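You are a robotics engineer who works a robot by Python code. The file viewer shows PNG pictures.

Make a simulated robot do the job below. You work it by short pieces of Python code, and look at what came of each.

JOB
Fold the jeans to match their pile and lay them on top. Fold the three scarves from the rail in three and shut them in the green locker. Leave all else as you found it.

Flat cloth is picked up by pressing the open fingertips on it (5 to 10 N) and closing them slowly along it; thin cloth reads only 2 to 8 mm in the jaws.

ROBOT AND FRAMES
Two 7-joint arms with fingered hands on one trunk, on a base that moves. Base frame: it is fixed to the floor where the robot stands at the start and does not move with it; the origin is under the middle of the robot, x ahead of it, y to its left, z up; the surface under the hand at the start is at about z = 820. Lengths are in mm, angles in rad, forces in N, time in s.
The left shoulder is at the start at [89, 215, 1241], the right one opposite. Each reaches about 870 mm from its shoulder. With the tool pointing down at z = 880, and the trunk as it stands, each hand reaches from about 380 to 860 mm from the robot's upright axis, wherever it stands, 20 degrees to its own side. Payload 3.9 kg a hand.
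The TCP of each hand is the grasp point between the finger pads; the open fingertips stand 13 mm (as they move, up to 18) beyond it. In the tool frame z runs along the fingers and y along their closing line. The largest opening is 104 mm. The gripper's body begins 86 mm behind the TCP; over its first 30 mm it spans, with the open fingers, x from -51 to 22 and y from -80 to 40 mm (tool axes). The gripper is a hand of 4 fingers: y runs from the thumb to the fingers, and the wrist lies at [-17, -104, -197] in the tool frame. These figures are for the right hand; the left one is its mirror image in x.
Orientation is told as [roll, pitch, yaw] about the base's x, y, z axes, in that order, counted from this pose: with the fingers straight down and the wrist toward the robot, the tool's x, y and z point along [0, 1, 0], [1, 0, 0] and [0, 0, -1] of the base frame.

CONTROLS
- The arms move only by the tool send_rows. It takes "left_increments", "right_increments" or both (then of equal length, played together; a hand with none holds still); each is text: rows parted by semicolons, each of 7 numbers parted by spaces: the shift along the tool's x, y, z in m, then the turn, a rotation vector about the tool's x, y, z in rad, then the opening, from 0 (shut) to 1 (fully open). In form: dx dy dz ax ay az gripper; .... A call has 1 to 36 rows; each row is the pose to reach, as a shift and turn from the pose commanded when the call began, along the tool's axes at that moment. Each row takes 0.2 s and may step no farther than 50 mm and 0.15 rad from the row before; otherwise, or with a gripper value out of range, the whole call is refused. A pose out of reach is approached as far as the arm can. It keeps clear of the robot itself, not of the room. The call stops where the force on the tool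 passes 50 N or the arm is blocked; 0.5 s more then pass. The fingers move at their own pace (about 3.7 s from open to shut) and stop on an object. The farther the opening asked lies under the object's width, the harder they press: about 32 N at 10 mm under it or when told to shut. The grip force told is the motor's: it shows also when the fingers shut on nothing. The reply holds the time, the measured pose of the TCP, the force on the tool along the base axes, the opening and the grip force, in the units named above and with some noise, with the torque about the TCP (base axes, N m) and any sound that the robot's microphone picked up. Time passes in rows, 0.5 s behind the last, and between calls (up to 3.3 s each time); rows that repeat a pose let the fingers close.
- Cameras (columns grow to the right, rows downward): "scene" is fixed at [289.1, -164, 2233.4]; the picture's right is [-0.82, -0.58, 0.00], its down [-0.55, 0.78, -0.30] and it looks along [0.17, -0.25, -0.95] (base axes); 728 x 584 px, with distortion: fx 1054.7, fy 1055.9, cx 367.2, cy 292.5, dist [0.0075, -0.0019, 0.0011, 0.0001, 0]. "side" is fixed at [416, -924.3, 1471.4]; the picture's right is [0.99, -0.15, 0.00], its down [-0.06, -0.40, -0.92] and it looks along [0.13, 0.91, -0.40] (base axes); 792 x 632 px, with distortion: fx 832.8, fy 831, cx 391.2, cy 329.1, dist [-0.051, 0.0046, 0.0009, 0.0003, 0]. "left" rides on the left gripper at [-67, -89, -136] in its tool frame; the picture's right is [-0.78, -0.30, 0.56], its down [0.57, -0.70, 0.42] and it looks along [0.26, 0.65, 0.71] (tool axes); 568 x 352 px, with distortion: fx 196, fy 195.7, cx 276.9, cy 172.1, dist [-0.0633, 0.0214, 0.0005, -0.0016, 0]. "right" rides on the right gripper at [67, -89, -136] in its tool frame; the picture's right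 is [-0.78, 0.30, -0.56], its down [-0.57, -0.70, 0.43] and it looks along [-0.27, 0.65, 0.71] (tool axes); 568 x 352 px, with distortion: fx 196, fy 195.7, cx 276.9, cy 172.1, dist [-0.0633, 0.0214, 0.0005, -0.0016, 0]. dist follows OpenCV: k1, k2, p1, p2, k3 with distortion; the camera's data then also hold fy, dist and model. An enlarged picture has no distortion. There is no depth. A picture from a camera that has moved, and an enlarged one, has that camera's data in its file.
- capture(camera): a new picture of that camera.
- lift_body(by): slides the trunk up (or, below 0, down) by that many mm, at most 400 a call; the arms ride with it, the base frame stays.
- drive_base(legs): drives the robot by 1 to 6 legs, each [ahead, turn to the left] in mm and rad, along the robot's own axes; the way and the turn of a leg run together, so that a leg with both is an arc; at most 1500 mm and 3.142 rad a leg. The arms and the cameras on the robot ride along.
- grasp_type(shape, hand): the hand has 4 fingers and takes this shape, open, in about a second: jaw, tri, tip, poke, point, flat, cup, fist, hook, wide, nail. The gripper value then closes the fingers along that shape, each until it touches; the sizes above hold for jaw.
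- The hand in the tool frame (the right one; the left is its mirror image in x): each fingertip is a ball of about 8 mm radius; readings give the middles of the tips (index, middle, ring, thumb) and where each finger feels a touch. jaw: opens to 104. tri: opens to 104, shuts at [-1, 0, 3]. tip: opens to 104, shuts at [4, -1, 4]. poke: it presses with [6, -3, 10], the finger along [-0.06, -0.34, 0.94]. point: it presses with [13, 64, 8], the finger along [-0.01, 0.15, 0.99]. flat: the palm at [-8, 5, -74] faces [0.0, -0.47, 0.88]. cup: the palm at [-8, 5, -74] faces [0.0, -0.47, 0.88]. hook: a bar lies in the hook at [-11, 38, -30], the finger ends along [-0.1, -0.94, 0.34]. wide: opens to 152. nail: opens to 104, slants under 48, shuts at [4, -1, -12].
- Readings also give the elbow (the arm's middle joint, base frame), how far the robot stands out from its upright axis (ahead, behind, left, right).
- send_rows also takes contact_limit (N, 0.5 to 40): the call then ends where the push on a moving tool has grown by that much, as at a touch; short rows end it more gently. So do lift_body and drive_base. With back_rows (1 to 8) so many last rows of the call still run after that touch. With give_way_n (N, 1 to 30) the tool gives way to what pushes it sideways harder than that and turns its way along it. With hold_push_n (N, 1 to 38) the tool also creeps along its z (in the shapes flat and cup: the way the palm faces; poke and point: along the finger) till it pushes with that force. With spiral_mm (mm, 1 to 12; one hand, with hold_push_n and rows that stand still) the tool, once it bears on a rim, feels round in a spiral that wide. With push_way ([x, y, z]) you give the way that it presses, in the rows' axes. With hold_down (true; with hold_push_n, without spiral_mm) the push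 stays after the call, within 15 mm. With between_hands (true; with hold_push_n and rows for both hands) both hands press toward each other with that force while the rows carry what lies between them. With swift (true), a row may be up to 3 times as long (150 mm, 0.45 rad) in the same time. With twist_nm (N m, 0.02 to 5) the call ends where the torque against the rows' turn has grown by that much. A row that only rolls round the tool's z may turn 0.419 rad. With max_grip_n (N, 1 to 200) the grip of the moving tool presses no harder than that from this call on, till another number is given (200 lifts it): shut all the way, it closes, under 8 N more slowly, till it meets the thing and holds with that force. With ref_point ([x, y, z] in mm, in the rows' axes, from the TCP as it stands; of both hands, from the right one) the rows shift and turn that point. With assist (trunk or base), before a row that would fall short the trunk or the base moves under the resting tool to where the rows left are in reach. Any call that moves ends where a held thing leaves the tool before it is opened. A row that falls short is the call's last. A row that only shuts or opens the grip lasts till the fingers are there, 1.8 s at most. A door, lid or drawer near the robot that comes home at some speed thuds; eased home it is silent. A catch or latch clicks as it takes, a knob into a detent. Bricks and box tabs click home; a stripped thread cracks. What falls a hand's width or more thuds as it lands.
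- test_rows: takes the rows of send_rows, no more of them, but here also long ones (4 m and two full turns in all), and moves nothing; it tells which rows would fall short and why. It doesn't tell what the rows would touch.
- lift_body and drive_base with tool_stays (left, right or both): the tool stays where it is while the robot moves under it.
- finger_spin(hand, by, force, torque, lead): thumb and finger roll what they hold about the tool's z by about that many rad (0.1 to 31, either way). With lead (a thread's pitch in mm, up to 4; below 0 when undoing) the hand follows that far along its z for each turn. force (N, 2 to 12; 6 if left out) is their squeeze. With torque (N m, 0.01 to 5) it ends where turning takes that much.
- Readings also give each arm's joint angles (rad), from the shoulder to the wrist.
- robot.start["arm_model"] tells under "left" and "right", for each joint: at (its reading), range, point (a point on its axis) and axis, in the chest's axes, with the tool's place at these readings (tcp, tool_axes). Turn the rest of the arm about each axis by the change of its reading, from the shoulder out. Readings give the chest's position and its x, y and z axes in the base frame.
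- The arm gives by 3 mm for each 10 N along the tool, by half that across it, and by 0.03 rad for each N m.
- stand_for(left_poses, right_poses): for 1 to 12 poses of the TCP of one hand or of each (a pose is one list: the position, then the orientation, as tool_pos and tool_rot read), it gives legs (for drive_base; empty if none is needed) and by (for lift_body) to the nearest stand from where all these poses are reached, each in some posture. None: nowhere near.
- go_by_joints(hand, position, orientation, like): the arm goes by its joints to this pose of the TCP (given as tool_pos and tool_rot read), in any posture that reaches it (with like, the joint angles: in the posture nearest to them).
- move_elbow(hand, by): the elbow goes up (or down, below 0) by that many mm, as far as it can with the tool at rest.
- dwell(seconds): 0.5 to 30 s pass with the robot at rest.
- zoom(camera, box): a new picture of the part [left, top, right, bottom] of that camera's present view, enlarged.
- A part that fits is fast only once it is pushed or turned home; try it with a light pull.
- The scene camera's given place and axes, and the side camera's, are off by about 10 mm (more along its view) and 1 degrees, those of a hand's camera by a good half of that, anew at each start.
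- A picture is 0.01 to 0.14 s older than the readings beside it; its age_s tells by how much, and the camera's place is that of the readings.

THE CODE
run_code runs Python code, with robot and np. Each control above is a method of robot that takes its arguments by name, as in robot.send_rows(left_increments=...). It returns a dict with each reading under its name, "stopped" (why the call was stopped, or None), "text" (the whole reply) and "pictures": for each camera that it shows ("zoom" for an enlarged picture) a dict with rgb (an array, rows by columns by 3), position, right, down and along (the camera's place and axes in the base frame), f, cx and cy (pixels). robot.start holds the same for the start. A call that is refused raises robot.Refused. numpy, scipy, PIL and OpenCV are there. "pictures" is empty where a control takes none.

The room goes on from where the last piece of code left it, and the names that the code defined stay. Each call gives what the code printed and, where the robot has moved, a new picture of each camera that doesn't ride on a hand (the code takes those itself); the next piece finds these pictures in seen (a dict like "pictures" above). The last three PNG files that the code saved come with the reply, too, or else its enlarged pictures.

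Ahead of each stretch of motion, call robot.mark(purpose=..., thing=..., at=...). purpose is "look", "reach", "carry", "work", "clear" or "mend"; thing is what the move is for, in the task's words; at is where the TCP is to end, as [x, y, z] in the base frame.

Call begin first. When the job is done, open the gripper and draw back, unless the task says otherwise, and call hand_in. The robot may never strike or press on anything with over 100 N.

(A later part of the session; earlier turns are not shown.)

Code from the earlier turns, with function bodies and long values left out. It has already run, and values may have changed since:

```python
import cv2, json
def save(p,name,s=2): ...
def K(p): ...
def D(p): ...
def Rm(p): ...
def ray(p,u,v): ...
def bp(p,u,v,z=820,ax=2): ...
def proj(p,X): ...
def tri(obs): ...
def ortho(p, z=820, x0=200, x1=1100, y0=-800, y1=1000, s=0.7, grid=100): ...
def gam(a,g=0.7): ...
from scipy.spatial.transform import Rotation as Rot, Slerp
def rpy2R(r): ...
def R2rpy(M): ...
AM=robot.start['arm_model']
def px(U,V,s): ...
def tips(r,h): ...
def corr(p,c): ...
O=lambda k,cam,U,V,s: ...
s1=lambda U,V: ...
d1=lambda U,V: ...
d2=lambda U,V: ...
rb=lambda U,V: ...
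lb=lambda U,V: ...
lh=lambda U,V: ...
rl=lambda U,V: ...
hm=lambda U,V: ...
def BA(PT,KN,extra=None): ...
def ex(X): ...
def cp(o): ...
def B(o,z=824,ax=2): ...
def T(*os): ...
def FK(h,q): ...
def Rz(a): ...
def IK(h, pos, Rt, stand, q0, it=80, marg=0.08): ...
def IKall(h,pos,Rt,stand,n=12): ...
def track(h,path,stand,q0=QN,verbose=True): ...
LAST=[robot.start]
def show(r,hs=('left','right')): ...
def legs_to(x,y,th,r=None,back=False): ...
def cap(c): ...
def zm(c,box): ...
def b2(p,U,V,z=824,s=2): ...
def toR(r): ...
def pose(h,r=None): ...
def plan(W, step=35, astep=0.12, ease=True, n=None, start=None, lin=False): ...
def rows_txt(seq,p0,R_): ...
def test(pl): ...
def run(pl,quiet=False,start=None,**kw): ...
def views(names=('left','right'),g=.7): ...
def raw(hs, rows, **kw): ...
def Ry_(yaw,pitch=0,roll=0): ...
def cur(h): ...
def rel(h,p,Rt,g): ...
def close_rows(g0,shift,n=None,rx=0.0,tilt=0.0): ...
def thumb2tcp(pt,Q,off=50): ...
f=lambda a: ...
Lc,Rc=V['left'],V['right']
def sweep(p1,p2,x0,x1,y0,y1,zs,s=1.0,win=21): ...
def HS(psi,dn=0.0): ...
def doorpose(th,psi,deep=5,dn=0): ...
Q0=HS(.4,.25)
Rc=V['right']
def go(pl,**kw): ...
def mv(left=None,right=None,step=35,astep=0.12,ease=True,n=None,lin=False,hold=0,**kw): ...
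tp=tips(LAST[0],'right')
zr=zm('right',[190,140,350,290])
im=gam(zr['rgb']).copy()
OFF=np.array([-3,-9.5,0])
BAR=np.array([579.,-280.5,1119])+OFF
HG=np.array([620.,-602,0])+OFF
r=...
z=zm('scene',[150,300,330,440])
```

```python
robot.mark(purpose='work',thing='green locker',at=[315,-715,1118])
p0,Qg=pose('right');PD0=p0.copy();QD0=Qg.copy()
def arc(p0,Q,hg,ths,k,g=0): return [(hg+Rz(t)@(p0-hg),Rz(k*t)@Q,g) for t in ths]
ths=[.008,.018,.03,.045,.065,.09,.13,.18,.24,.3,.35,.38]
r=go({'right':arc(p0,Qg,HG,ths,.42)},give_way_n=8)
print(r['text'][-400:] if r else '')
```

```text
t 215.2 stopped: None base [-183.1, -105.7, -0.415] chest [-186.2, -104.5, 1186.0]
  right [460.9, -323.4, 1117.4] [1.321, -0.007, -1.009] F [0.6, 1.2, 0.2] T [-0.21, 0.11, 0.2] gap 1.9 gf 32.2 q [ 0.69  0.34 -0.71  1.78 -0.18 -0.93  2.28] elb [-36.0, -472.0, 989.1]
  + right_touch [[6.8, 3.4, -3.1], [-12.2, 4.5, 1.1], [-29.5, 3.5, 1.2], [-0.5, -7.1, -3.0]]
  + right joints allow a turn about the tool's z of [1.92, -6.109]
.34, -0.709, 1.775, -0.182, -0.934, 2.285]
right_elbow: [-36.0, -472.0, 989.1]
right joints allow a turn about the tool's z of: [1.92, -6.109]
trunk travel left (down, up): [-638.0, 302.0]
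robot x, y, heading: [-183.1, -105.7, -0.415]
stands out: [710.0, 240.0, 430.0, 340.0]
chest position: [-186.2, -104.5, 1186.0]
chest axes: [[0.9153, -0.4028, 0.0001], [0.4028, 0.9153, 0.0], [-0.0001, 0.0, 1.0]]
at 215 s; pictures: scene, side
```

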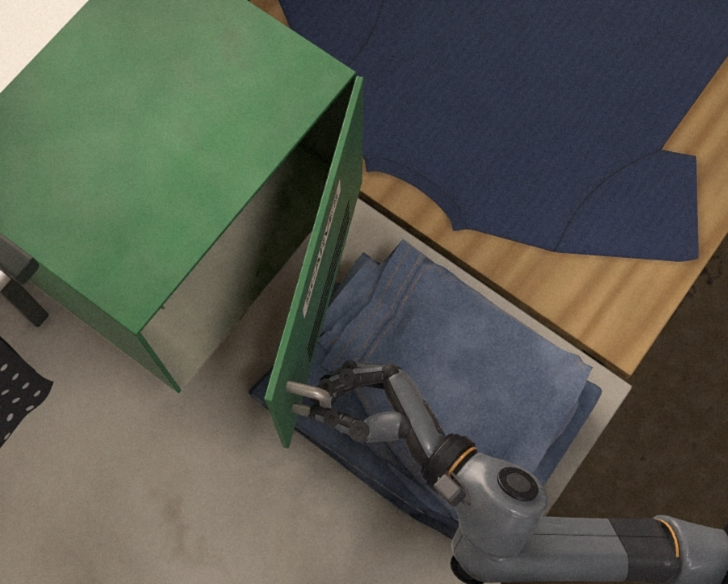

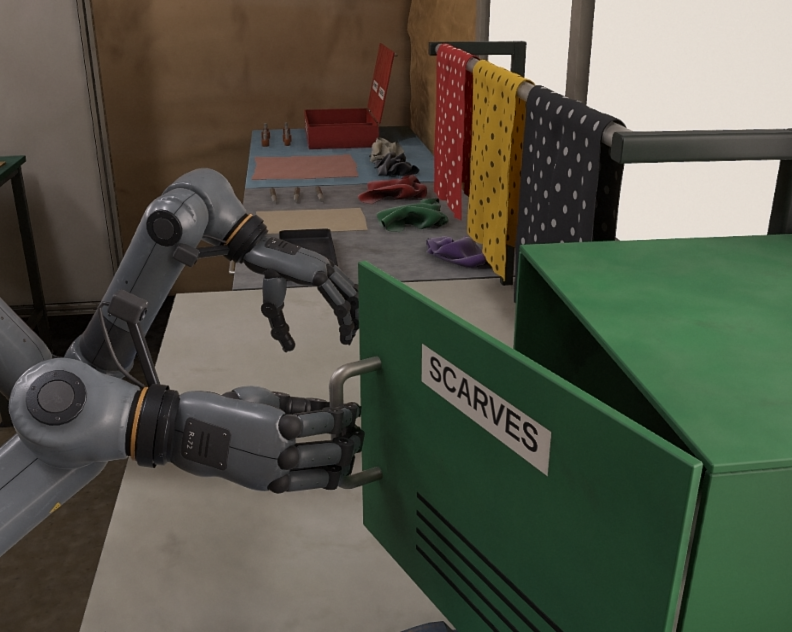

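```python
p1,Q1=pose('right')
r=go({'right':arc(p1,Q1,HG,list(np.linspace(.06,1.08,13)),.45)},give_way_n=8)
if r and not r['stopped']:
    p1,Q1=pose('right')
    r=go({'right':arc(p1,Q1,HG,list(np.linspace(.03,.33,11)),.45)},give_way_n=10,contact_limit=5)
p1=pose('right')[0];print('angle',np.arctan2(*(p1-HG)[1::-1])%(2*np.pi)-np.arctan2(*(PD0-HG)[1::-1]),np.linalg.norm((p1-HG)[:2]),np.linalg.norm((PD0-HG)[:2]))
V=views(('left','right'))
```

```text
t 218.0 stopped: stopped in row 12 (right hand): the held thing left the tool; the commanded pose is now the measured one base [-183.2, -105.7, -0.413] chest [-186.0, -105.3, 1186.0]
  right [303.8, -522.4, 1115.7] [1.323, -0.005, -0.635] F [1.1, -0.8, -0.5] T [0.06, -0.07, 0.16] gap 0.0 gf 32.7 q [ 0.47  1.51 -0.6   2.11  1.27 -0.08  1.62] elb [-247.0, -627.0, 1177.8]
  + right_touch [None, None, [-31.2, 6.5, -17.0], None]
  + right hand out of reach, approached as far as the arm can row 11 (row 11: the arm can't take that pose from this posture; short by 28.0 mm and 0.035 rad)
  + right joints allow a turn about the tool's z of [2.793, -6.283]
  + stopped in row 12 (right hand) the held thing left the tool; the commanded pose is now the measured one
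angle 1.1808675475480783 325.6271641002943 324.3602010111598
at 218 s; pictures: scene, side, left.png, right.png
```

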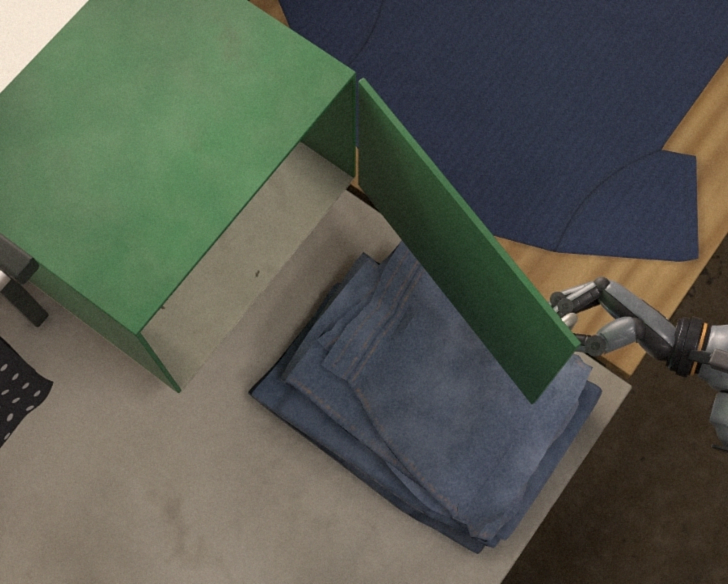

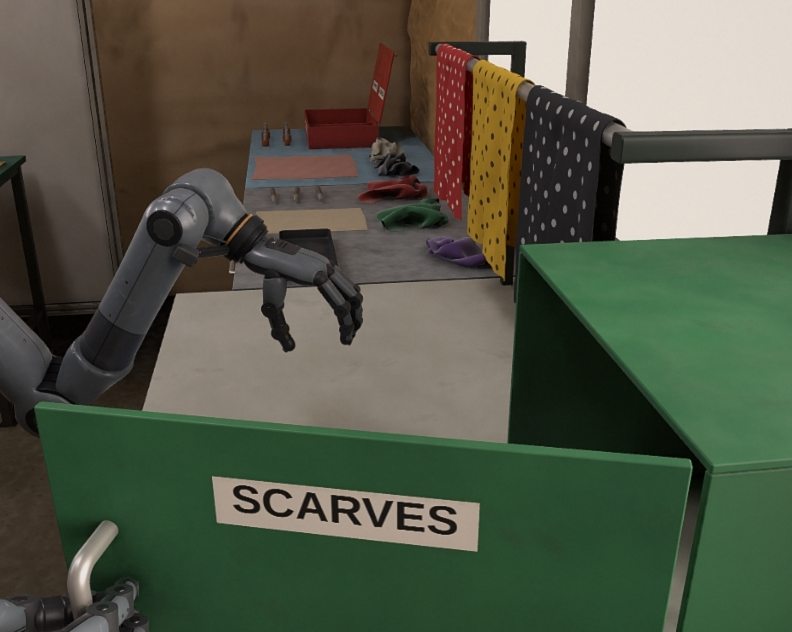

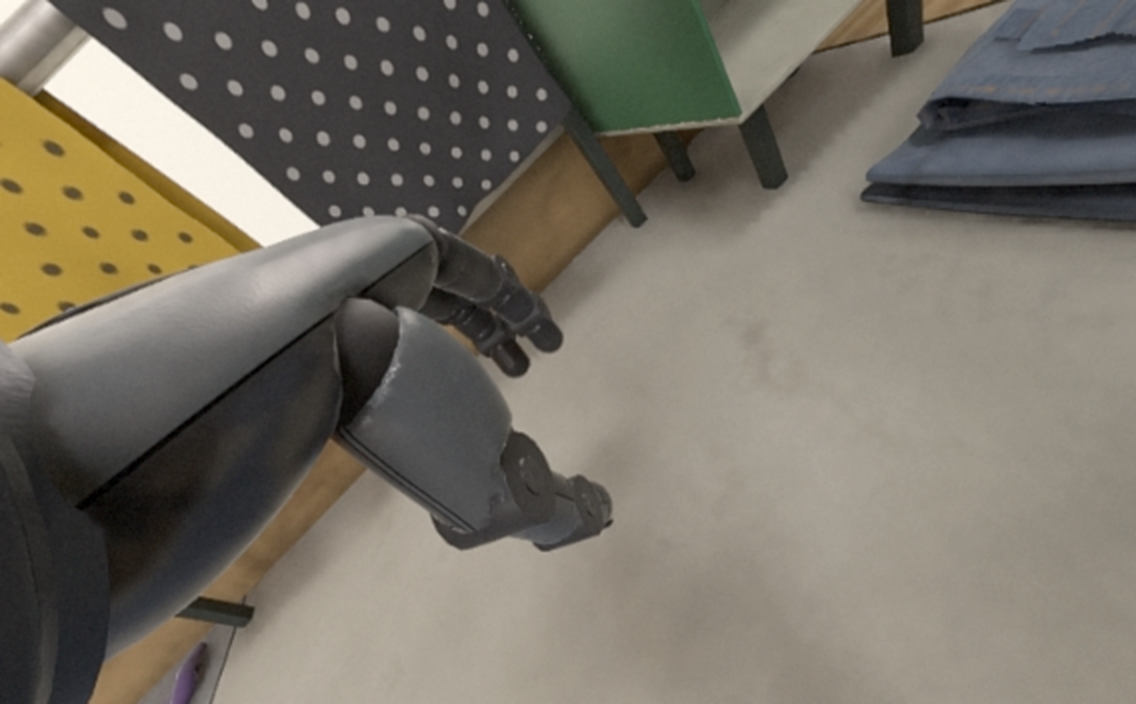

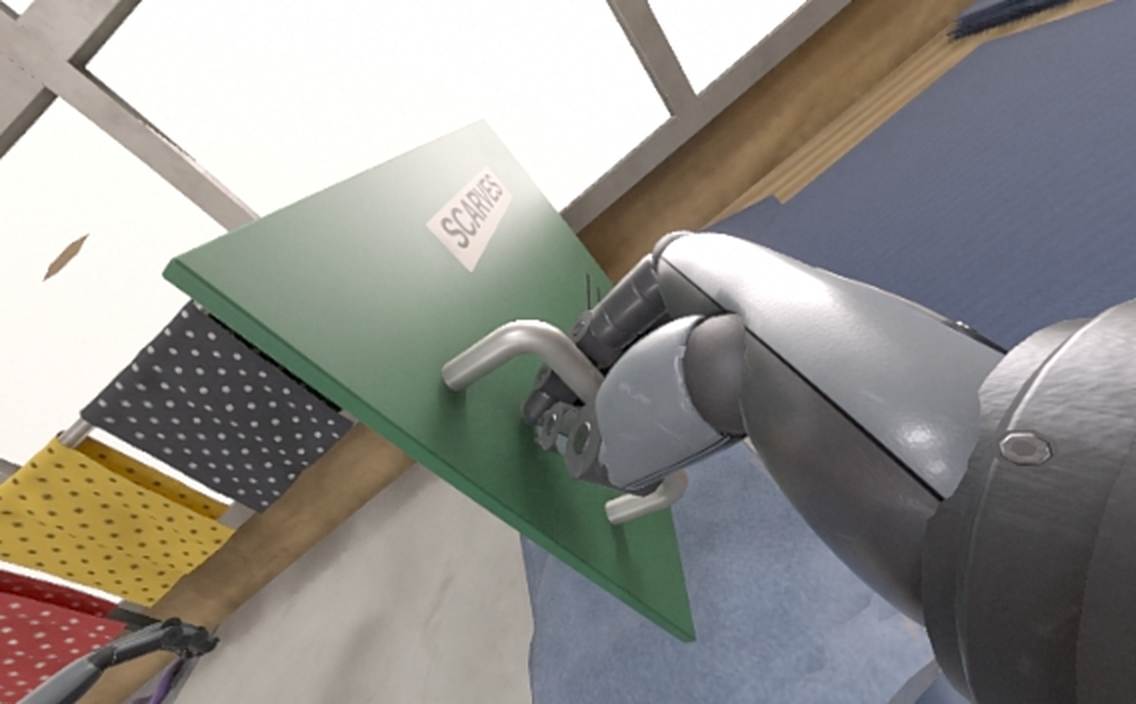

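```python
Sx=cap('scene')
a=bp(Sx,579,346,1242);b_=bp(Sx,364,80,1242);print(a.round(),b_.round(),np.degrees(np.arctan2(a[1]-b_[1],a[0]-b_[0]))-89)
p1,Q1=pose('right');bar=p1-18*Q1[:,2];print(bar,np.linalg.norm((bar-HG)[:2]))
th_now=np.radians(72)
for k,dp in [(.7,0),(.7,.2),(.5,0),(1.0,0)]:
    seq=[]
    for t in np.linspace(.05,.55,11):
        Q=Rz(k*t)@Q1@Rot.from_euler('y',0).as_matrix()
        ax=Q[:,1];Q=Rot.from_rotvec(-ax*dp*t/.55).as_matrix()@Q
        seq.append((HG+Rz(t)@(bar-HG)+18*Q[:,2],Q,0))
    print(k,dp,seq[-1][1][:,2].round(2));test({'right':seq})
    o=track('right',[s[:2] for s in seq[::2]],(-183,-106,-.415,1185),cur('right'))
```

```text
[ 272. -488. 1242.] [ 610. -602. 1242.] 72.4206258243129
[ 293.431 -536.436 1120.115] 332.16179808445236
0.7 0 [ 0.24  0.94 -0.25]
TEST 11 every row is in reach
right fingertips at the last pose, as now bent (base frame): [[309.0, -695.0, 1122.0], [309.0, -701.0, 1105.0], [303.0, -708.0, 1088.0], [303.0, -699.0, 1114.0]]
   right [ 300. -538. 1116.] err 0 0.00 [ 0.94  1.67 -1.21  2.06  1.02  0.19  1.95] elb [-237. -627. 1236.] wr [ 104. -640. 1147.]
   right [ 295. -571. 1116.] err 0 0.00 [ 1.11  1.66 -1.47  1.86  0.64  0.43  2.32] elb [-226. -627. 1242.] wr [ 106. -686. 1147.]
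   right [ 293. -603. 1116.] err 0 0.00 [ 1.15  1.6  -1.53  1.65  0.46  0.63  2.49] elb [-210. -630. 1236.] wr [ 112. -731. 1147.]
   right [ 294. -636. 1116.] err 0 0.00 [ 1.17  1.51 -1.56  1.4   0.36  0.84  2.59] elb [-185. -632. 1225.] wr [ 123. -776. 1147.]
   right [ 299. -668. 1116.] err 0 0.00 [ 1.19  1.37 -1.58  1.09  0.3   1.06  2.66] elb [-149. -630. 1208.] wr [ 138. -820. 1147.]
   right [ 306. -700. 1116.] err 0 0.00 [ 1.2   1.12 -1.61  0.6   0.28  1.36  2.72] elb [ -85. -613. 1178.] wr [ 157. -862. 1147.]
0.7 0.2 [ 0.23  0.87 -0.43]
TEST 11 every row is in reach
right fingertips at the last pose, as now bent (base frame): [[309.0, -695.0, 1118.0], [308.0, -704.0, 1102.0], [301.0, -714.0, 1087.0], [302.0, -700.0, 1111.0]]
   right [ 300. -538. 1115.] err 0 0.00 [ 0.99  1.68 -1.26  2.06  1.01  0.19  1.96] elb [-236. -626. 1240.] wr [ 104. -639. 1150.]
   right [ 295. -571. 1115.] err 0 0.00 [ 1.19  1.67 -1.54  1.86  0.56  0.41  2.37] elb [-226. -626. 1249.] wr [ 107. -684. 1157.]
   right [ 292. -604. 1114.] err 0 0.00 [ 1.23  1.61 -1.59  1.64  0.36  0.6   2.55] elb [-211. -628. 1245.] wr [ 114. -728. 1163.]
   right [ 294. -636. 1114.] err 0 0.00 [ 1.25  1.53 -1.61  1.4   0.24  0.8   2.63] elb [-187. -630. 1237.] wr [ 125. -771. 1169.]
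   right [ 298. -669. 1113.] err 0 0.00 [ 1.25  1.4  -1.61  1.11  0.16  1.01  2.67] elb [-152. -629. 1223.] wr [ 140. -813. 1176.]
   right [ 306. -701. 1112.] err 0 0.00 [ 1.26  1.19 -1.61  0.68  0.11  1.27  2.69] elb [ -97. -618. 1198.] wr [ 159. -854. 1182.]
0.5 0 [ 0.34  0.91 -0.25]
TEST 11 every row is in reach
right fingertips at the last pose, as now bent (base frame): [[311.0, -696.0, 1122.0], [310.0, -702.0, 1105.0], [304.0, -708.0, 1088.0], [305.0, -699.0, 1114.0]]
   right [ 300. -538. 1116.] err 0 0.00 [ 0.9   1.67 -1.17  2.07  1.07  0.17  1.9 ] elb [-238. -627. 1234.] wr [ 103. -638. 1147.]
   right [ 295. -571. 1116.] err 0 0.00 [ 1.09  1.67 -1.43  1.9   0.7   0.38  2.27] elb [-230. -627. 1243.] wr [ 103. -680. 1147.]
   right [ 293. -604. 1116.] err 0 0.00 [ 1.13  1.63 -1.51  1.71  0.52  0.56  2.44] elb [-218. -629. 1239.] wr [ 107. -722. 1147.]
   right [ 295. -636. 1116.] err 0 0.00 [ 1.16  1.55 -1.54  1.49  0.41  0.73  2.55] elb [-198. -631. 1230.] wr [ 115. -764. 1147.]
   right [ 300. -669. 1116.] err 0 0.00 [ 1.18  1.44 -1.57  1.24  0.35  0.91  2.62] elb [-169. -631. 1217.] wr [ 126. -805. 1147.]
   right [ 308. -700. 1116.] err 0 0.00 [ 1.19  1.27 -1.59  0.89  0.31  1.13  2.69] elb [-125. -626. 1196.] wr [ 142. -846. 1147.]
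1.0 0 [ 0.08  0.97 -0.25]
TEST 11 right hand would fall short: row 11 (row 11: the arm is stretched; short by 13.0 mm and 0.035 rad; no clear posture reaches the last pose from here; it does with the base 100.0 mm ahead and 0.0 to the left; it does with the tool turned by [0.367, -0.122, -0.349] rad about the base axes; with assist the robot looks for a place from which the rows are in reach)
right fingertips at the last pose, as now bent (base frame): [[305.0, -694.0, 1122.0], [306.0, -700.0, 1105.0], [301.0, -708.0, 1088.0], [300.0, -699.0, 1114.0]]
   right [ 300. -538. 1116.] err 0 0.00 [ 0.98  1.67 -1.27  2.04  0.95  0.22  2.02] elb [-235. -627. 1238.] wr [ 105. -643. 1147.]
   right [ 294. -570. 1116.] err 0 0.00 [ 1.14  1.64 -1.51  1.81  0.56  0.5   2.39] elb [-220. -628. 1242.] wr [ 111. -694. 1147.]
   right [ 291. -603. 1116.] err 0 0.00 [ 1.17  1.56 -1.55  1.56  0.39  0.74  2.54] elb [-198. -631. 1233.] wr [ 121. -744. 1147.]
   right [ 292. -635. 1116.] err 0 0.00 [ 1.19  1.43 -1.57  1.26  0.3   1.    2.63] elb [-165. -631. 1217.] wr [ 137. -793. 1147.]
   right [ 296. -668. 1116.] err 0 0.00 [ 1.2   1.22 -1.58  0.84  0.25  1.29  2.69] elb [-112. -622. 1192.] wr [ 158. -840. 1147.]
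   right [ 303. -699. 1116.] err 21 0.01 [ 1.26  0.87 -2.14  0.2   0.73  1.71  2.69] elb [ -33. -582. 1150.] wr [ 173. -867. 1149.]
at 218 s; pictures: scene, side
```

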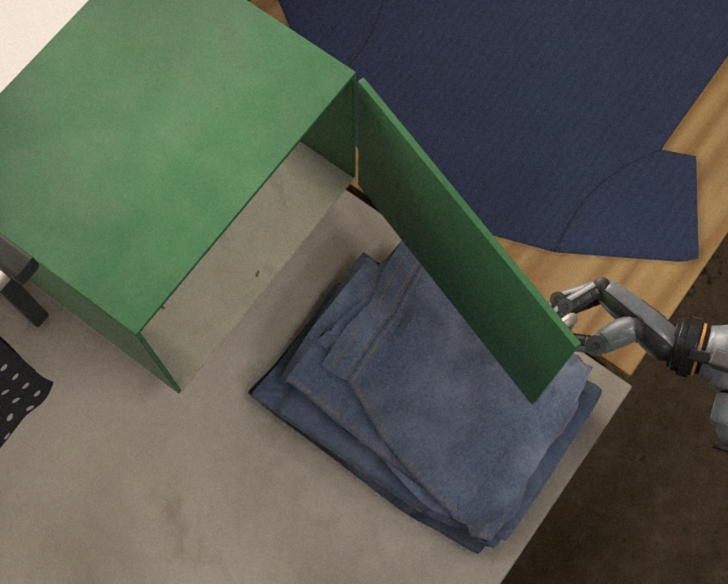

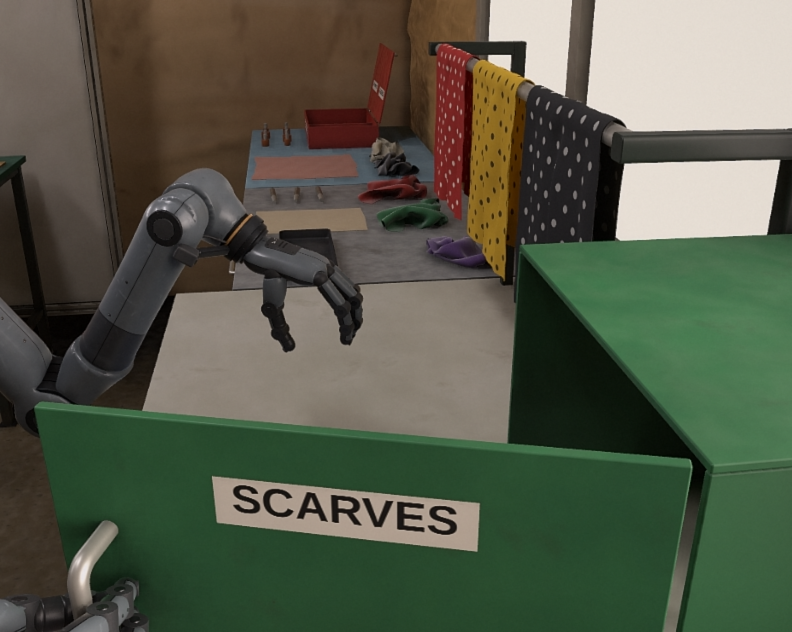

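```python
def arc2(ts,k=.6):
    out=[]
    for t in ts:
        Q=Rz(k*t)@Q1;out.append((HG+Rz(t)@(bar-HG)+18*Q[:,2],Q,0))
    return out
r=go({'right':arc2([.02,.06,.11,.16,.21,.26,.30,.33])})
if r and not r['stopped']:
    r=go({'right':arc2(np.linspace(.36,.57,8))},contact_limit=6)
Sx=cap('scene')
V=views(('right',))
```

```text
t 220.2 stopped: None base [-183.1, -105.7, -0.413] chest [-185.4, -104.3, 1185.4]
  right [294.0, -627.7, 1115.5] [1.323, -0.009, -0.438] F [3.2, 0.2, -0.7] T [0.09, -0.07, 0.13] gap 0.0 gf 32.0 q [ 1.24  1.55 -1.65  1.5   0.46  0.75  2.51] elb [-196.1, -629.0, 1237.9]
  + right_touch [[7.9, 8.5, -28.7], None, [-31.8, 8.2, -16.7], None]
  + right joints allow a turn about the tool's z of [0.349, -1.396]
t 223.9 stopped: None base [-183.1, -105.7, -0.413] chest [-185.1, -104.3, 1185.4]
  right [310.0, -706.5, 1115.4] [1.325, -0.006, -0.291] F [2.6, 0.2, -0.4] T [0.14, -0.09, 0.17] gap 0.0 gf 32.0 q [ 1.26  1.12 -1.78  0.62  0.43  1.33  2.68] elb [-87.0, -611.9, 1186.9]
  + right_touch [[8.6, 8.6, -28.3], None, [-31.6, 7.5, -18.0], None]
  + right joints allow a turn about the tool's z of [0.349, -0.175]
at 224 s; pictures: scene, side, right.png
```

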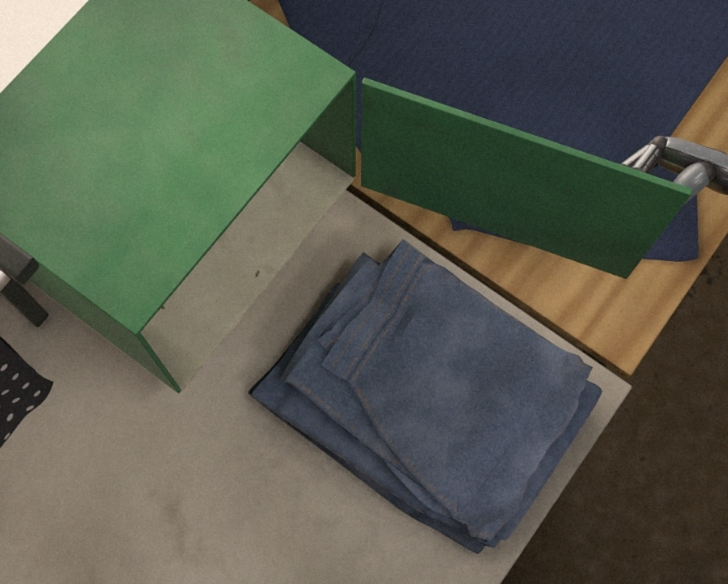

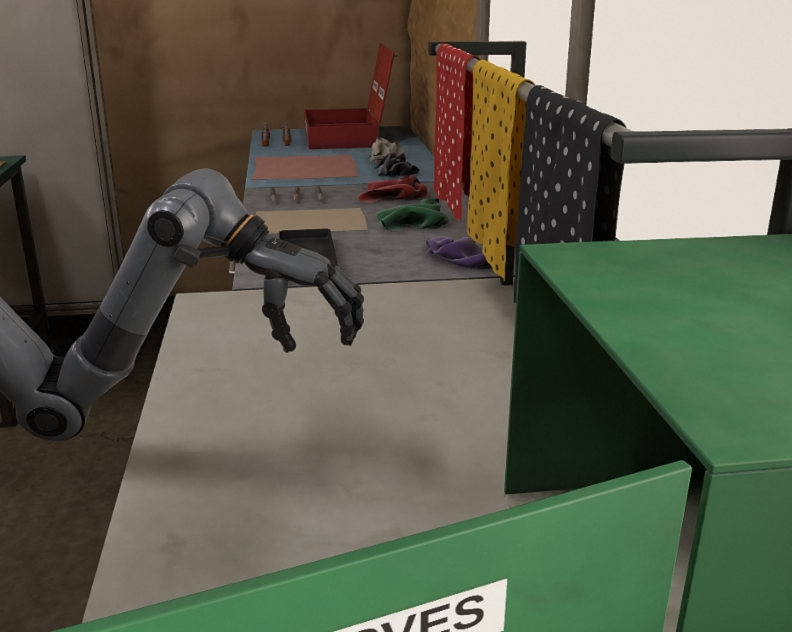

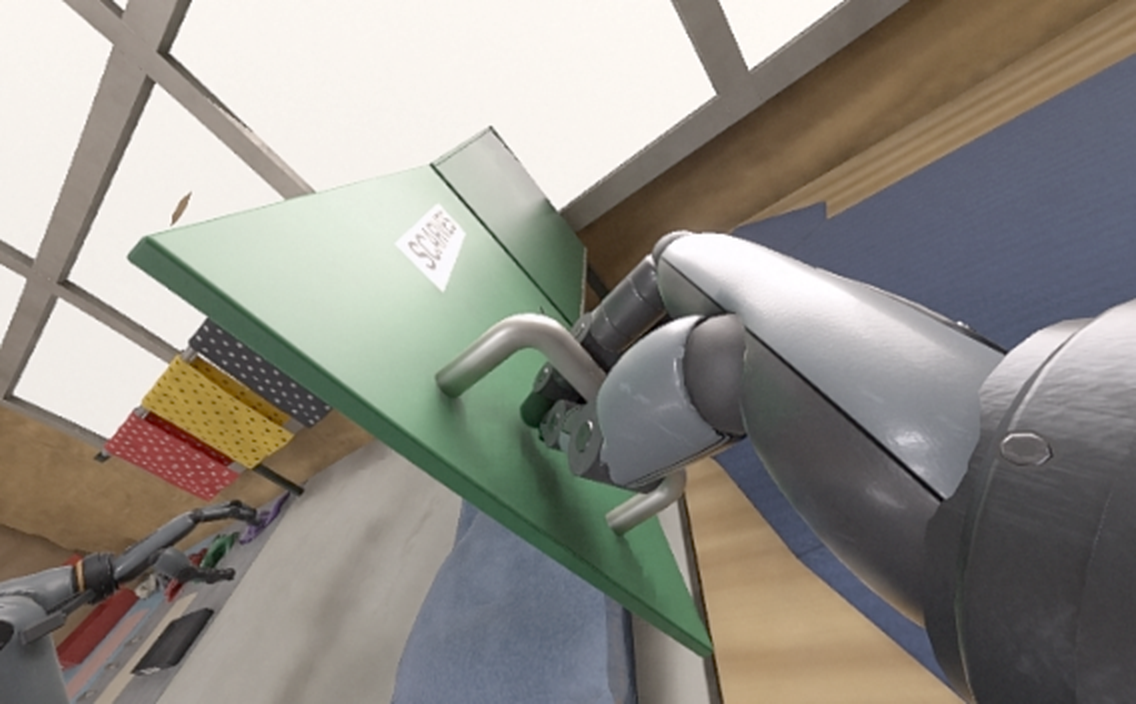

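```python
import inspect, time
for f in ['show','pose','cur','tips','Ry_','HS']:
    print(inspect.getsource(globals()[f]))
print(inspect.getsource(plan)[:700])
V=views(('scene','side','right'))
r=LAST[0]; print({k:v for k,v in r.items() if k not in('pictures','text')})
for h in('left','right'): print(h,np.round(AM[h]['range'],2).tolist())
```

```text
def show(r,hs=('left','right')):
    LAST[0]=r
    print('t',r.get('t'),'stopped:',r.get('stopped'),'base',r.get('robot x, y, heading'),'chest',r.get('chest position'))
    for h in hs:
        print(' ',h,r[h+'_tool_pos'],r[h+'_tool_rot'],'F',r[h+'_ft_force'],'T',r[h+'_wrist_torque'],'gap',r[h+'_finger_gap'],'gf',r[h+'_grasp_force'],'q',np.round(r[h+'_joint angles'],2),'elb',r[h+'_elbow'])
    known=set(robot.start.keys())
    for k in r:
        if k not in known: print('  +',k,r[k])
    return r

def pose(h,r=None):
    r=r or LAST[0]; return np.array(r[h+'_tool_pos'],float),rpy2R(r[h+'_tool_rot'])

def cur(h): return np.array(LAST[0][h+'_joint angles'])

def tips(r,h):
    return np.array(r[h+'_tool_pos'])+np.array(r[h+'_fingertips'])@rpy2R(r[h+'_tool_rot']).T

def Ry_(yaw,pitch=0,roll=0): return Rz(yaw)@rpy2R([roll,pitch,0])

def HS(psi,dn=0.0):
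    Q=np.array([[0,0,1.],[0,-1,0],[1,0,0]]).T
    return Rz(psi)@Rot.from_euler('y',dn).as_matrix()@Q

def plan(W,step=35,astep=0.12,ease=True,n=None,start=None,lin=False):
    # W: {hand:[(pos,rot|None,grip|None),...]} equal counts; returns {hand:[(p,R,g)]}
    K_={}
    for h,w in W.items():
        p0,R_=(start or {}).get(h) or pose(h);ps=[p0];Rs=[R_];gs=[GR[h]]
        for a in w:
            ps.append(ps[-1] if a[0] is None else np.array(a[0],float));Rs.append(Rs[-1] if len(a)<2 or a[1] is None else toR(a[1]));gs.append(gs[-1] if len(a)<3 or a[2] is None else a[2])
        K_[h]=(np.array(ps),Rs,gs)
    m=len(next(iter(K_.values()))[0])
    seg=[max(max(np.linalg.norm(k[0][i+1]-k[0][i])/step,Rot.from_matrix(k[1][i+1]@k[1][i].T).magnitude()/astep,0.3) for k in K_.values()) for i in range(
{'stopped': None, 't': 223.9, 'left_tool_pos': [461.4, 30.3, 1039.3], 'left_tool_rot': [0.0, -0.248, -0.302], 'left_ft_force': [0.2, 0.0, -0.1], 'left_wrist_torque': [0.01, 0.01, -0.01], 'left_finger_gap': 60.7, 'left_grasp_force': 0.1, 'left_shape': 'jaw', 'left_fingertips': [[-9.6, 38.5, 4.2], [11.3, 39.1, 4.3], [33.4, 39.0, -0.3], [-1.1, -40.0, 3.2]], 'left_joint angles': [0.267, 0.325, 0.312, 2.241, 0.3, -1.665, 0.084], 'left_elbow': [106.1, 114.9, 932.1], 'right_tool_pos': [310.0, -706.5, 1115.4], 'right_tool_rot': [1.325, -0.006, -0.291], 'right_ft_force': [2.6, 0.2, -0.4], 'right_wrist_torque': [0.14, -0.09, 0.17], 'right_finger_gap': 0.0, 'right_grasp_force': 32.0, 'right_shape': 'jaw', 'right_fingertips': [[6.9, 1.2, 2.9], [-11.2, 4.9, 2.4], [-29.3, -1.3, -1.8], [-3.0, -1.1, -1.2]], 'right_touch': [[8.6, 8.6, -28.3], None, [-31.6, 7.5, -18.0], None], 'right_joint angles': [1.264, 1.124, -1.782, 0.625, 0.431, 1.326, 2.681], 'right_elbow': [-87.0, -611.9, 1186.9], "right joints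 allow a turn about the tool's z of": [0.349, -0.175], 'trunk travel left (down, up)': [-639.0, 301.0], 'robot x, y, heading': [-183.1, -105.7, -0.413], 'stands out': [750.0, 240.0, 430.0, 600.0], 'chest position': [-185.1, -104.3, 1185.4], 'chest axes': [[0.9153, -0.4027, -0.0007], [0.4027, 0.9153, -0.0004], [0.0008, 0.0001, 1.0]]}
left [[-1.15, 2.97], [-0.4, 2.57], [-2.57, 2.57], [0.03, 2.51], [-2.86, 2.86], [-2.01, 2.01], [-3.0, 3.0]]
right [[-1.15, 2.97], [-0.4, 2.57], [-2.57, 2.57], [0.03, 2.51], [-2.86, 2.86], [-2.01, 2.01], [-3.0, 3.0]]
at 224 s; pictures: scene.png, side.png, right.png
```

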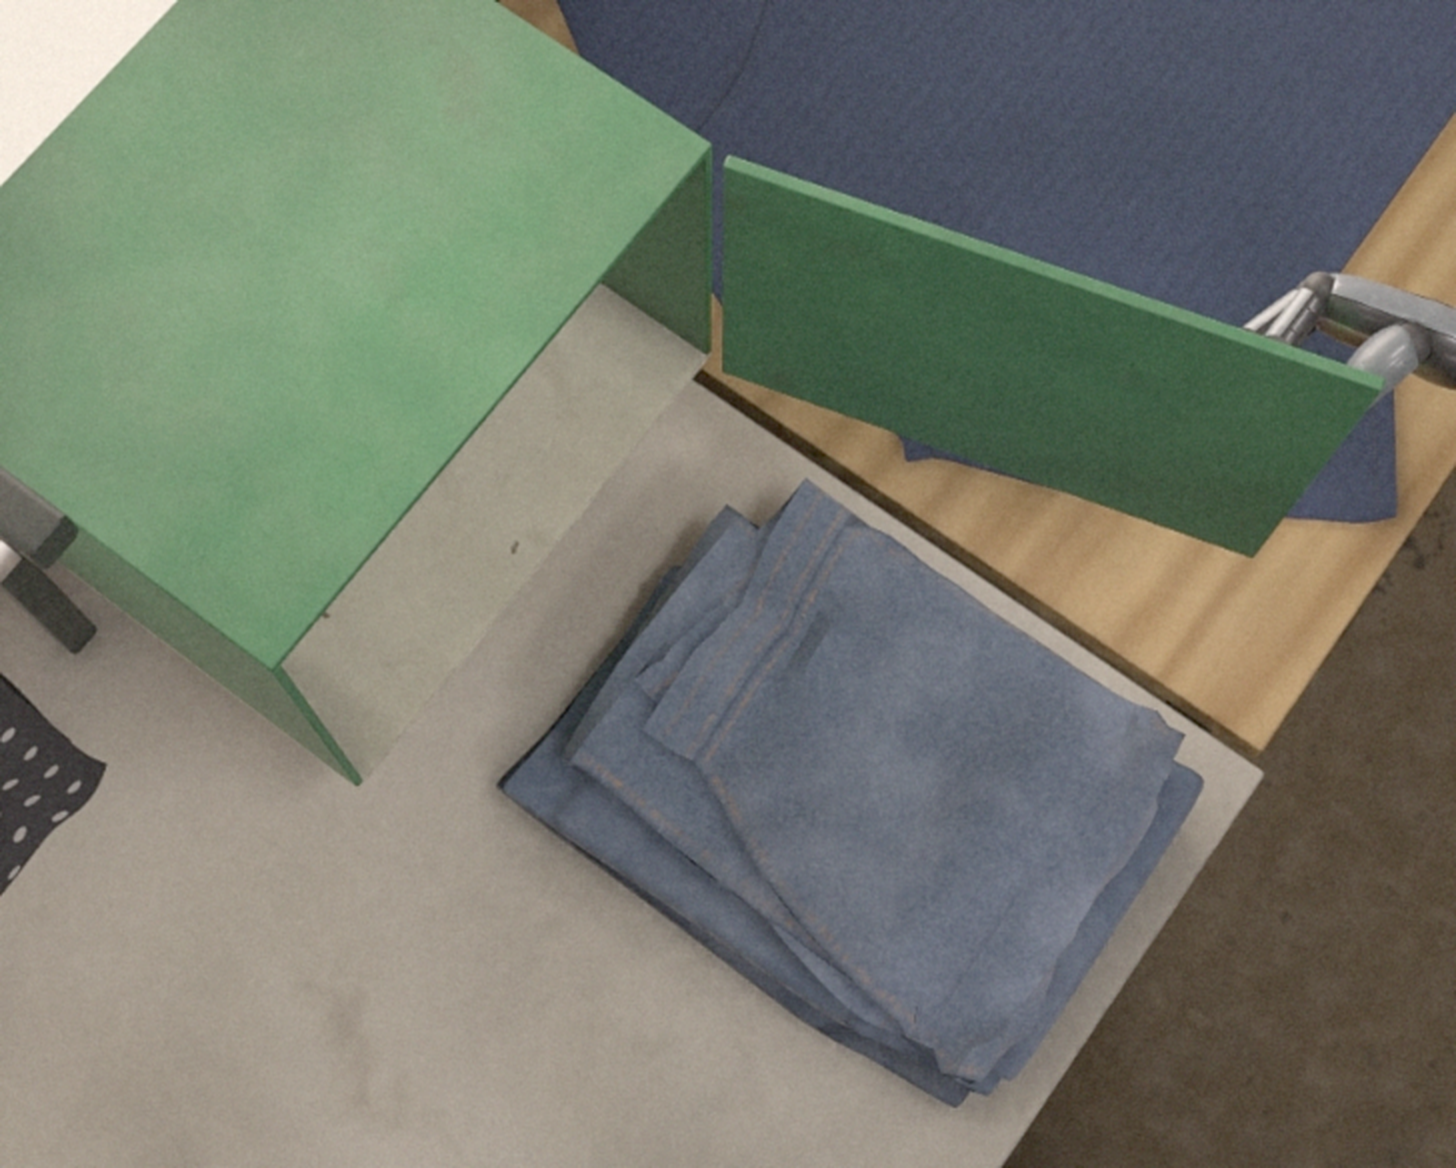

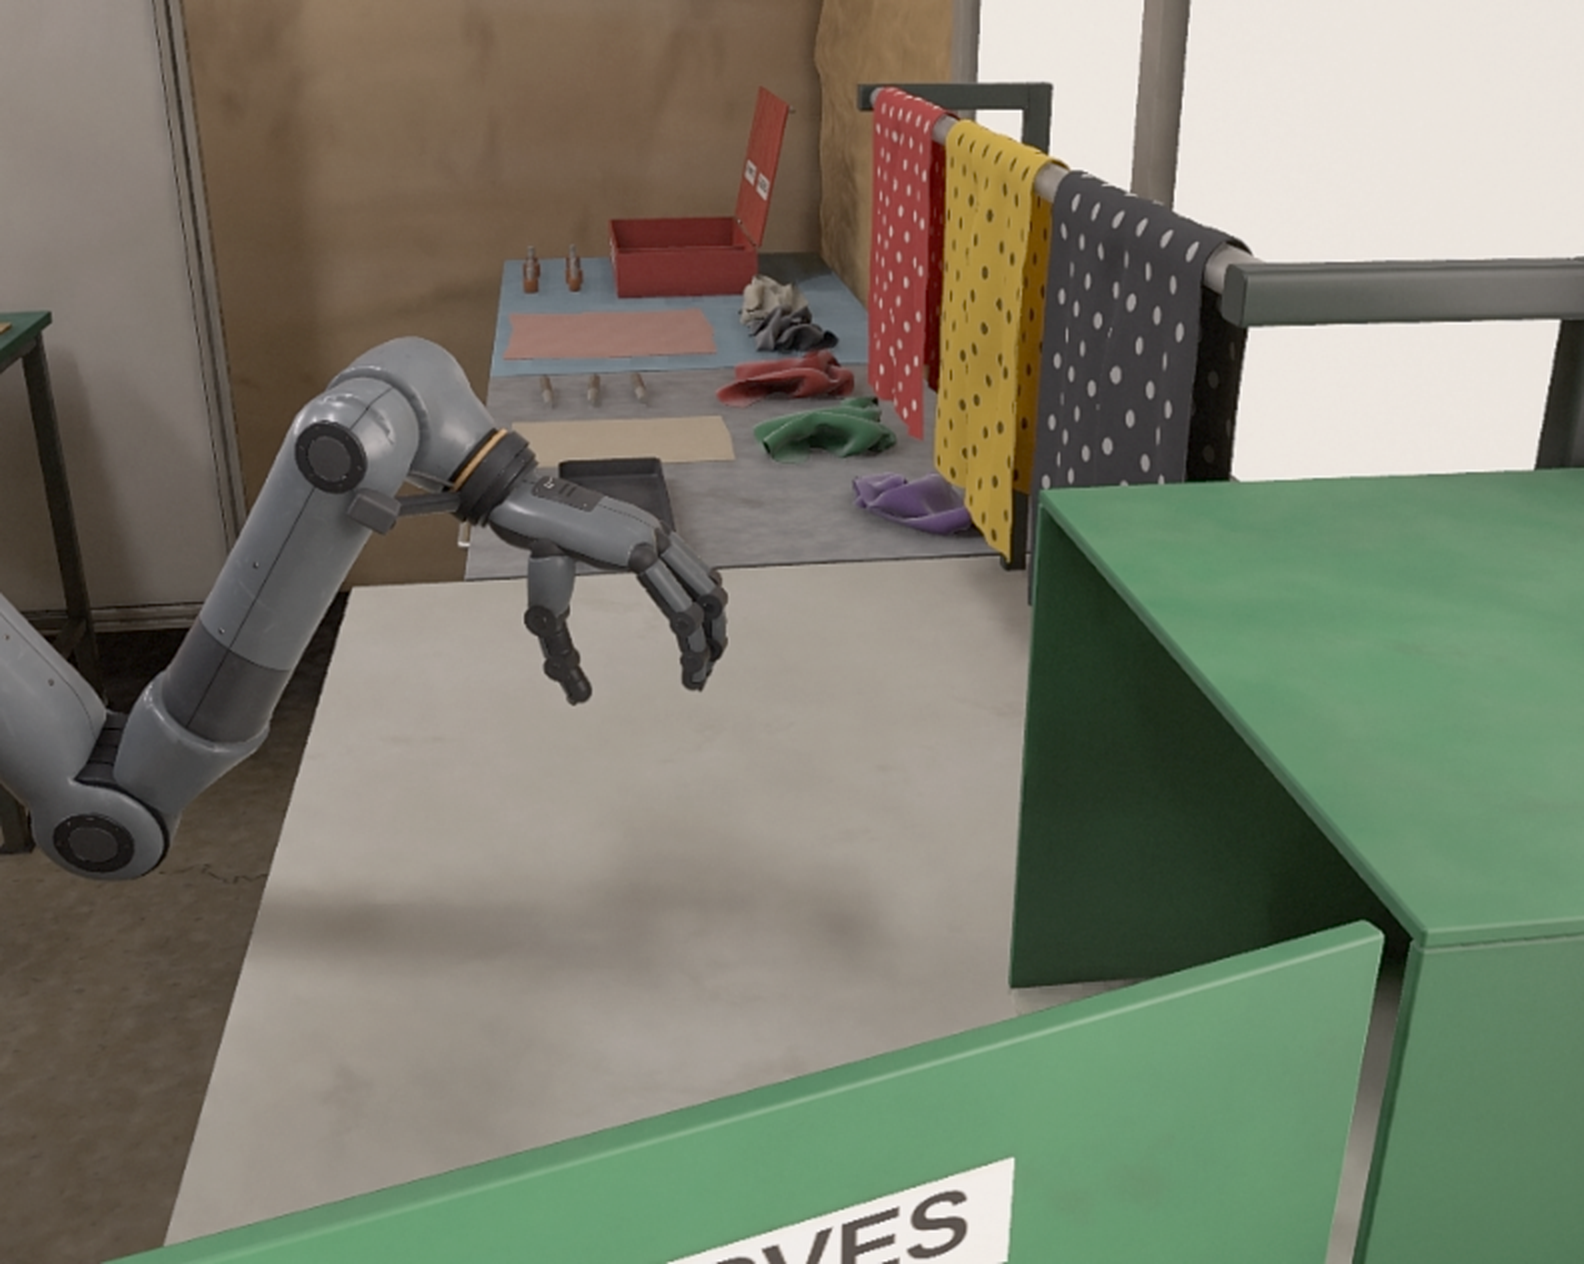

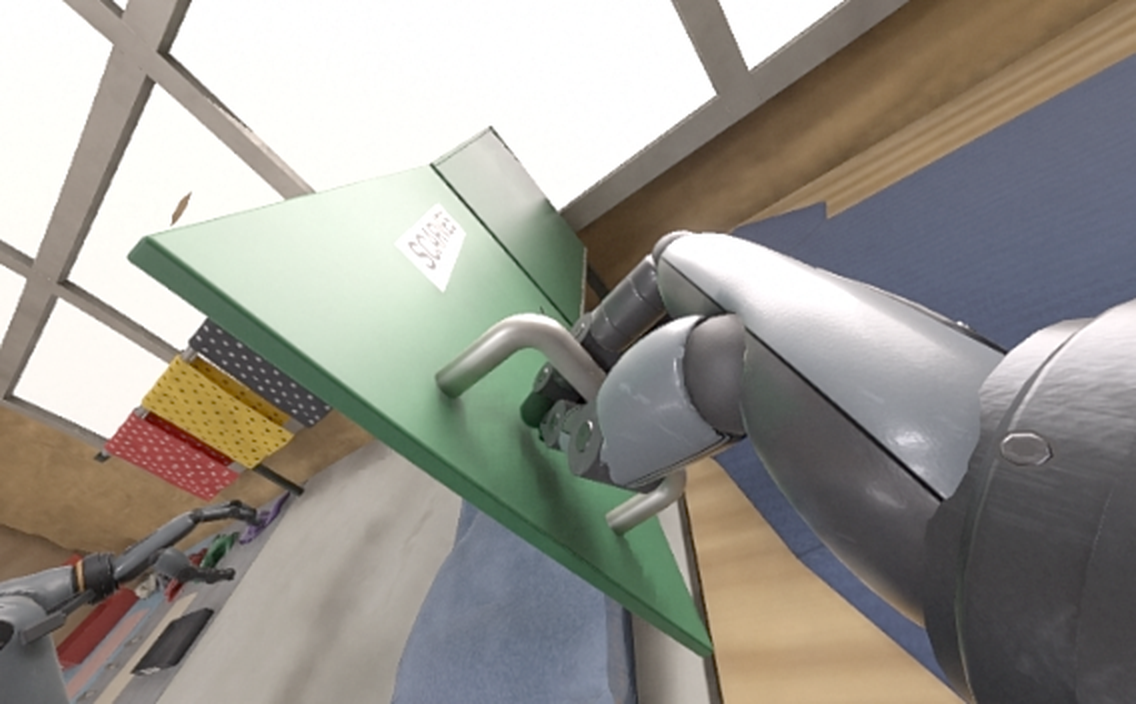

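```python
for h in ('left','right'):
    x,Rr,pts,axs=FK(h,cur(h));print(h,'flange axis in tool',(Rr.T@axs[6]).round(3),'wrist',(Rr.T@(pts[5]-x)).round(0),'shoulder',pts[1].round(0),'upper',np.linalg.norm(pts[3]-pts[1]).round(0),'fore',np.linalg.norm(pts[5]-pts[3]).round(0))
def PU(el,yaw=0.0,roll=0.0):
    # palm up: tool z elevated by el, fingers below / behind, thumb on top / in front
    z=np.array([np.cos(el),0,np.sin(el)]);y=np.array([np.sin(el),0,-np.cos(el)]);x=np.cross(y,z)
    return Rz(yaw)@Rot.from_euler('x',roll).as_matrix()@np.array([x,y,z]).T
print(PU(1.05).round(2))
st=(-60,259,0,1150)
for h,sy in(('left',1),('right',-1)):
    for q,pts in IKall(h,[722,259+sy*98,1075],PU(1.05),st,20): print(h,q.round(2),'elb',pts[3].round(0),'wr',pts[5].round(0))
```

```text
left flange axis in tool [ 0.    -0.602 -0.799] wrist [  17. -104. -197.] shoulder [ 75. 223.   1.] upper 291.0 fore 349.0
right flange axis in tool [-0.     0.602  0.799] wrist [ -17. -105. -197.] shoulder [  89. -219.   14.] upper 291.0 fore 350.0
[[ 0.    0.87  0.5 ]
 [-1.    0.    0.  ]
 [ 0.   -0.5   0.87]]
left [ 0.62 -0.31  0.1   1.27  0.65  0.21  2.16] elb [185. 376. 937.] wr [533. 340. 957.]
left [ 1.02  0.52 -1.22  0.98 -1.15 -0.96 -0.77] elb [ 278.  555. 1034.] wr [534. 340. 956.]
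left [ 0.6  -0.   -0.2   1.36  1.49  0.37  1.67] elb [201. 456. 927.] wr [533. 340. 956.]
left [ 0.8   0.4  -0.7   1.36  1.95  0.77  1.78] elb [248. 545. 981.] wr [534. 341. 956.]
left [ 0.75  0.27 -0.54  0.95 -1.8  -0.65 -0.81] elb [239. 515. 963.] wr [534. 340. 956.]
right [ 1.2   0.58 -1.58  1.01 -0.87 -1.1  -0.68] elb [ 296.  -38. 1079.] wr [534. 178. 956.]
right [ 0.77  0.3  -0.61  0.95 -1.72 -0.68 -0.82] elb [243.  -3. 969.] wr [534. 178. 956.]
right [ 0.61  0.01 -0.2   1.36  1.5   0.38  1.67] elb [202.  60. 927.] wr [534. 178. 956.]
right [ 0.62 -0.31  0.09  1.28  0.69  0.21  2.13] elb [185. 140. 936.] wr [533. 178. 957.]
at 224 s; pictures: none, as the robot has not moved
```

```python
rad=np.radians
def dens(keys,st=60,ast=.2):
    out=[]
    for (p,R1),(p2,R2) in zip(keys[:-1],keys[1:]):
        p=np.array(p,float);p2=np.array(p2,float);n=int(max(np.linalg.norm(p2-p)/st,Rot.from_matrix(R2@R1.T).magnitude()/ast,1))
        S=Slerp([0,1],Rot.from_matrix([R1,R2]))
        for i in range(n): out.append((p+(p2-p)*i/n,S(i/n).as_matrix()))
    return out+[keys[-1]]
def scarf_keys(h,yc,yaw=0,ys=259,xf=650):
    s=1 if h=='left' else -1;d=s*98
    return [([690,yc+d,1025],PU(rad(60),yaw)),([722,yc+d,1075],PU(rad(60),yaw)),([620,yc*.8+ys*.2+d,1300],PU(rad(55),yaw*.8)),([580,(yc+ys)/2+d,1680],PU(rad(45),yaw/2)),
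      ([xf,ys+d,1410],PU(rad(0))),([xf-200,ys+d,1200],PU(rad(-10))),([xf+10,ys+d,1010],PU(rad(-20))),([xf-180,ys+d,850],PU(rad(-30)))]
def summ(h,keys,stand,q0):
    o=track(h,dens(keys),stand,q0,verbose=False);Q=np.array([a[0] for a in o])
    print(h,'maxerr %.0f %.2f'%(max(a[1] for a in o),max(a[2] for a in o)),'qmin',Q.min(0).round(1),'qmax',Q.max(0).round(1),'min|q6| %.2f'%np.abs(Q[:,5]).min(),'elb zmin %.0f'%min(a[3][3][2] for a in o),'maxdq %.2f'%np.abs(np.diff(Q,axis=0)).max())
    return o
QA=[0.8,0.4,-0.7,1.1,-1.6,-0.7,-0.8];QB=[0.8,0.4,-0.7,1.3,1.7,0.7,1.9]
for bx,cz in((-60,1150),(-30,1185),(-30,1130)):
  for yc,hd,yaw in((259,0,0),(561,.25,.3),(-47,-.25,-.3)):
    print('---',bx,cz,yc)
    summ('left',scarf_keys('left',yc,yaw),(bx,259,hd,cz),QA)
    summ('right',scarf_keys('right',yc,yaw),(bx,259,hd,cz),QB)
```

```text
--- -60 1150 259
left maxerr 13 0.04 qmin [ 0.8  0.4 -1.5  1.  -1.5 -1.5 -2.2] qmax [ 2.2  1.3 -0.8  2.4  1.4 -0.8 -0.8] min|q6| 0.82 elb zmin 971 maxdq 0.34
right maxerr 135 0.60 qmin [ 0.  -0.3 -0.5  1.3  1.7  0.5 -0.5] qmax [2.  0.4 1.2 2.4 2.8 1.9 1.8] min|q6| 0.52 elb zmin 877 maxdq 0.45
--- -60 1150 561
left maxerr 0 0.00 qmin [ 1.   0.4 -1.6  0.5 -1.6 -1.4 -2.3] qmax [ 2.2  1.  -0.8  2.3  1.3 -0.7 -0.4] min|q6| 0.69 elb zmin 1018 maxdq 0.46
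right maxerr 126 0.53 qmin [-0.1 -0.3 -0.7  1.   1.6  0.6 -0.7] qmax [2.  0.2 1.2 2.4 2.8 1.9 1.9] min|q6| 0.58 elb zmin 873 maxdq 0.48
--- -60 1150 -47
left maxerr 75 0.22 qmin [ 0.8  0.1 -1.3  0.5 -1.5 -1.6 -2.1] qmax [ 2.2  1.7 -0.7  2.4  1.5 -0.9 -0.6] min|q6| 0.87 elb zmin 1007 maxdq 0.45
right maxerr 106 0.44 qmin [ 0.1 -0.3 -0.5  0.9  1.5  0.3 -0.4] qmax [2.1 0.6 1.3 2.2 2.8 1.9 2.2] min|q6| 0.30 elb zmin 884 maxdq 0.72
--- -30 1185 259
left maxerr 72 0.19 qmin [ 0.7  0.4 -1.5  1.  -1.5 -1.5 -2. ] qmax [ 2.1  1.4 -0.8  2.4  1.3 -0.9 -0.8] min|q6| 0.87 elb zmin 989 maxdq 0.29
right maxerr 119 0.50 qmin [-0.1 -0.3 -0.6  1.4  1.6  0.5 -0.4] qmax [1.9 0.4 0.9 2.4 2.8 1.9 1.9] min|q6| 0.54 elb zmin 908 maxdq 0.41
--- -30 1185 561
left maxerr 0 0.00 qmin [ 0.8  0.5 -1.6  0.6 -1.6 -1.4 -2.1] qmax [ 2.1  1.1 -0.8  2.4  1.3 -0.7 -0.4] min|q6| 0.74 elb zmin 1032 maxdq 0.41
right maxerr 107 0.50 qmin [-0.3 -0.3 -0.7  1.1  1.5  0.6 -0.7] qmax [1.9 0.2 1.1 2.4 2.8 1.9 2. ] min|q6| 0.64 elb zmin 907 maxdq 0.43
--- -30 1185 -47
left maxerr 133 0.38 qmin [ 0.7  0.1 -1.3  0.6 -1.5 -1.6 -2. ] qmax [ 2.1  1.8 -0.2  2.4  1.5 -0.9 -0.7] min|q6| 0.94 elb zmin 1022 maxdq 0.64
right maxerr 89 0.42 qmin [-0.  -0.3 -0.6  1.1  1.5  0.3 -0.4] qmax [1.9 0.7 0.9 2.3 2.8 1.9 2.2] min|q6| 0.32 elb zmin 913 maxdq 0.63
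--- -30 1130 259
left maxerr 29 0.08 qmin [ 0.7  0.5 -1.5  1.2 -1.5 -1.6 -2.2] qmax [ 2.2  1.4 -0.8  2.4  1.5 -0.8 -0.9] min|q6| 0.83 elb zmin 937 maxdq 0.33
right maxerr 172 0.79 qmin [-0.  -0.3 -0.5  1.3  1.8  0.5 -0.6] qmax [2.1 0.4 1.2 2.4 2.8 1.9 1.6] min|q6| 0.53 elb zmin 856 maxdq 0.47
--- -30 1130 561
left maxerr 0 0.00 qmin [ 0.8  0.5 -1.6  0.8 -1.5 -1.5 -2.3] qmax [ 2.2  1.1 -0.8  2.3  1.4 -0.7 -0.6] min|q6| 0.70 elb zmin 983 maxdq 0.40
right maxerr 147 0.67 qmin [-0.2 -0.3 -0.6  1.2  1.6  0.6 -0.8] qmax [2.1 0.2 1.2 2.4 2.8 1.9 1.7] min|q6| 0.63 elb zmin 853 maxdq 0.45
--- -30 1130 -47
left maxerr 79 0.25 qmin [ 0.7  0.2 -1.3  0.8 -1.4 -1.7 -2.1] qmax [ 2.2  1.7 -0.6  2.4  1.7 -0.9 -0.9] min|q6| 0.89 elb zmin 968 maxdq 0.34
right maxerr 152 0.68 qmin [ 0.1 -0.3 -0.4  1.1  1.6  0.4 -0.4] qmax [2.2 0.7 1.2 2.3 2.8 1.9 2. ] min|q6| 0.39 elb zmin 861 maxdq 0.62
at 224 s; pictures: none, as the robot has not moved
```

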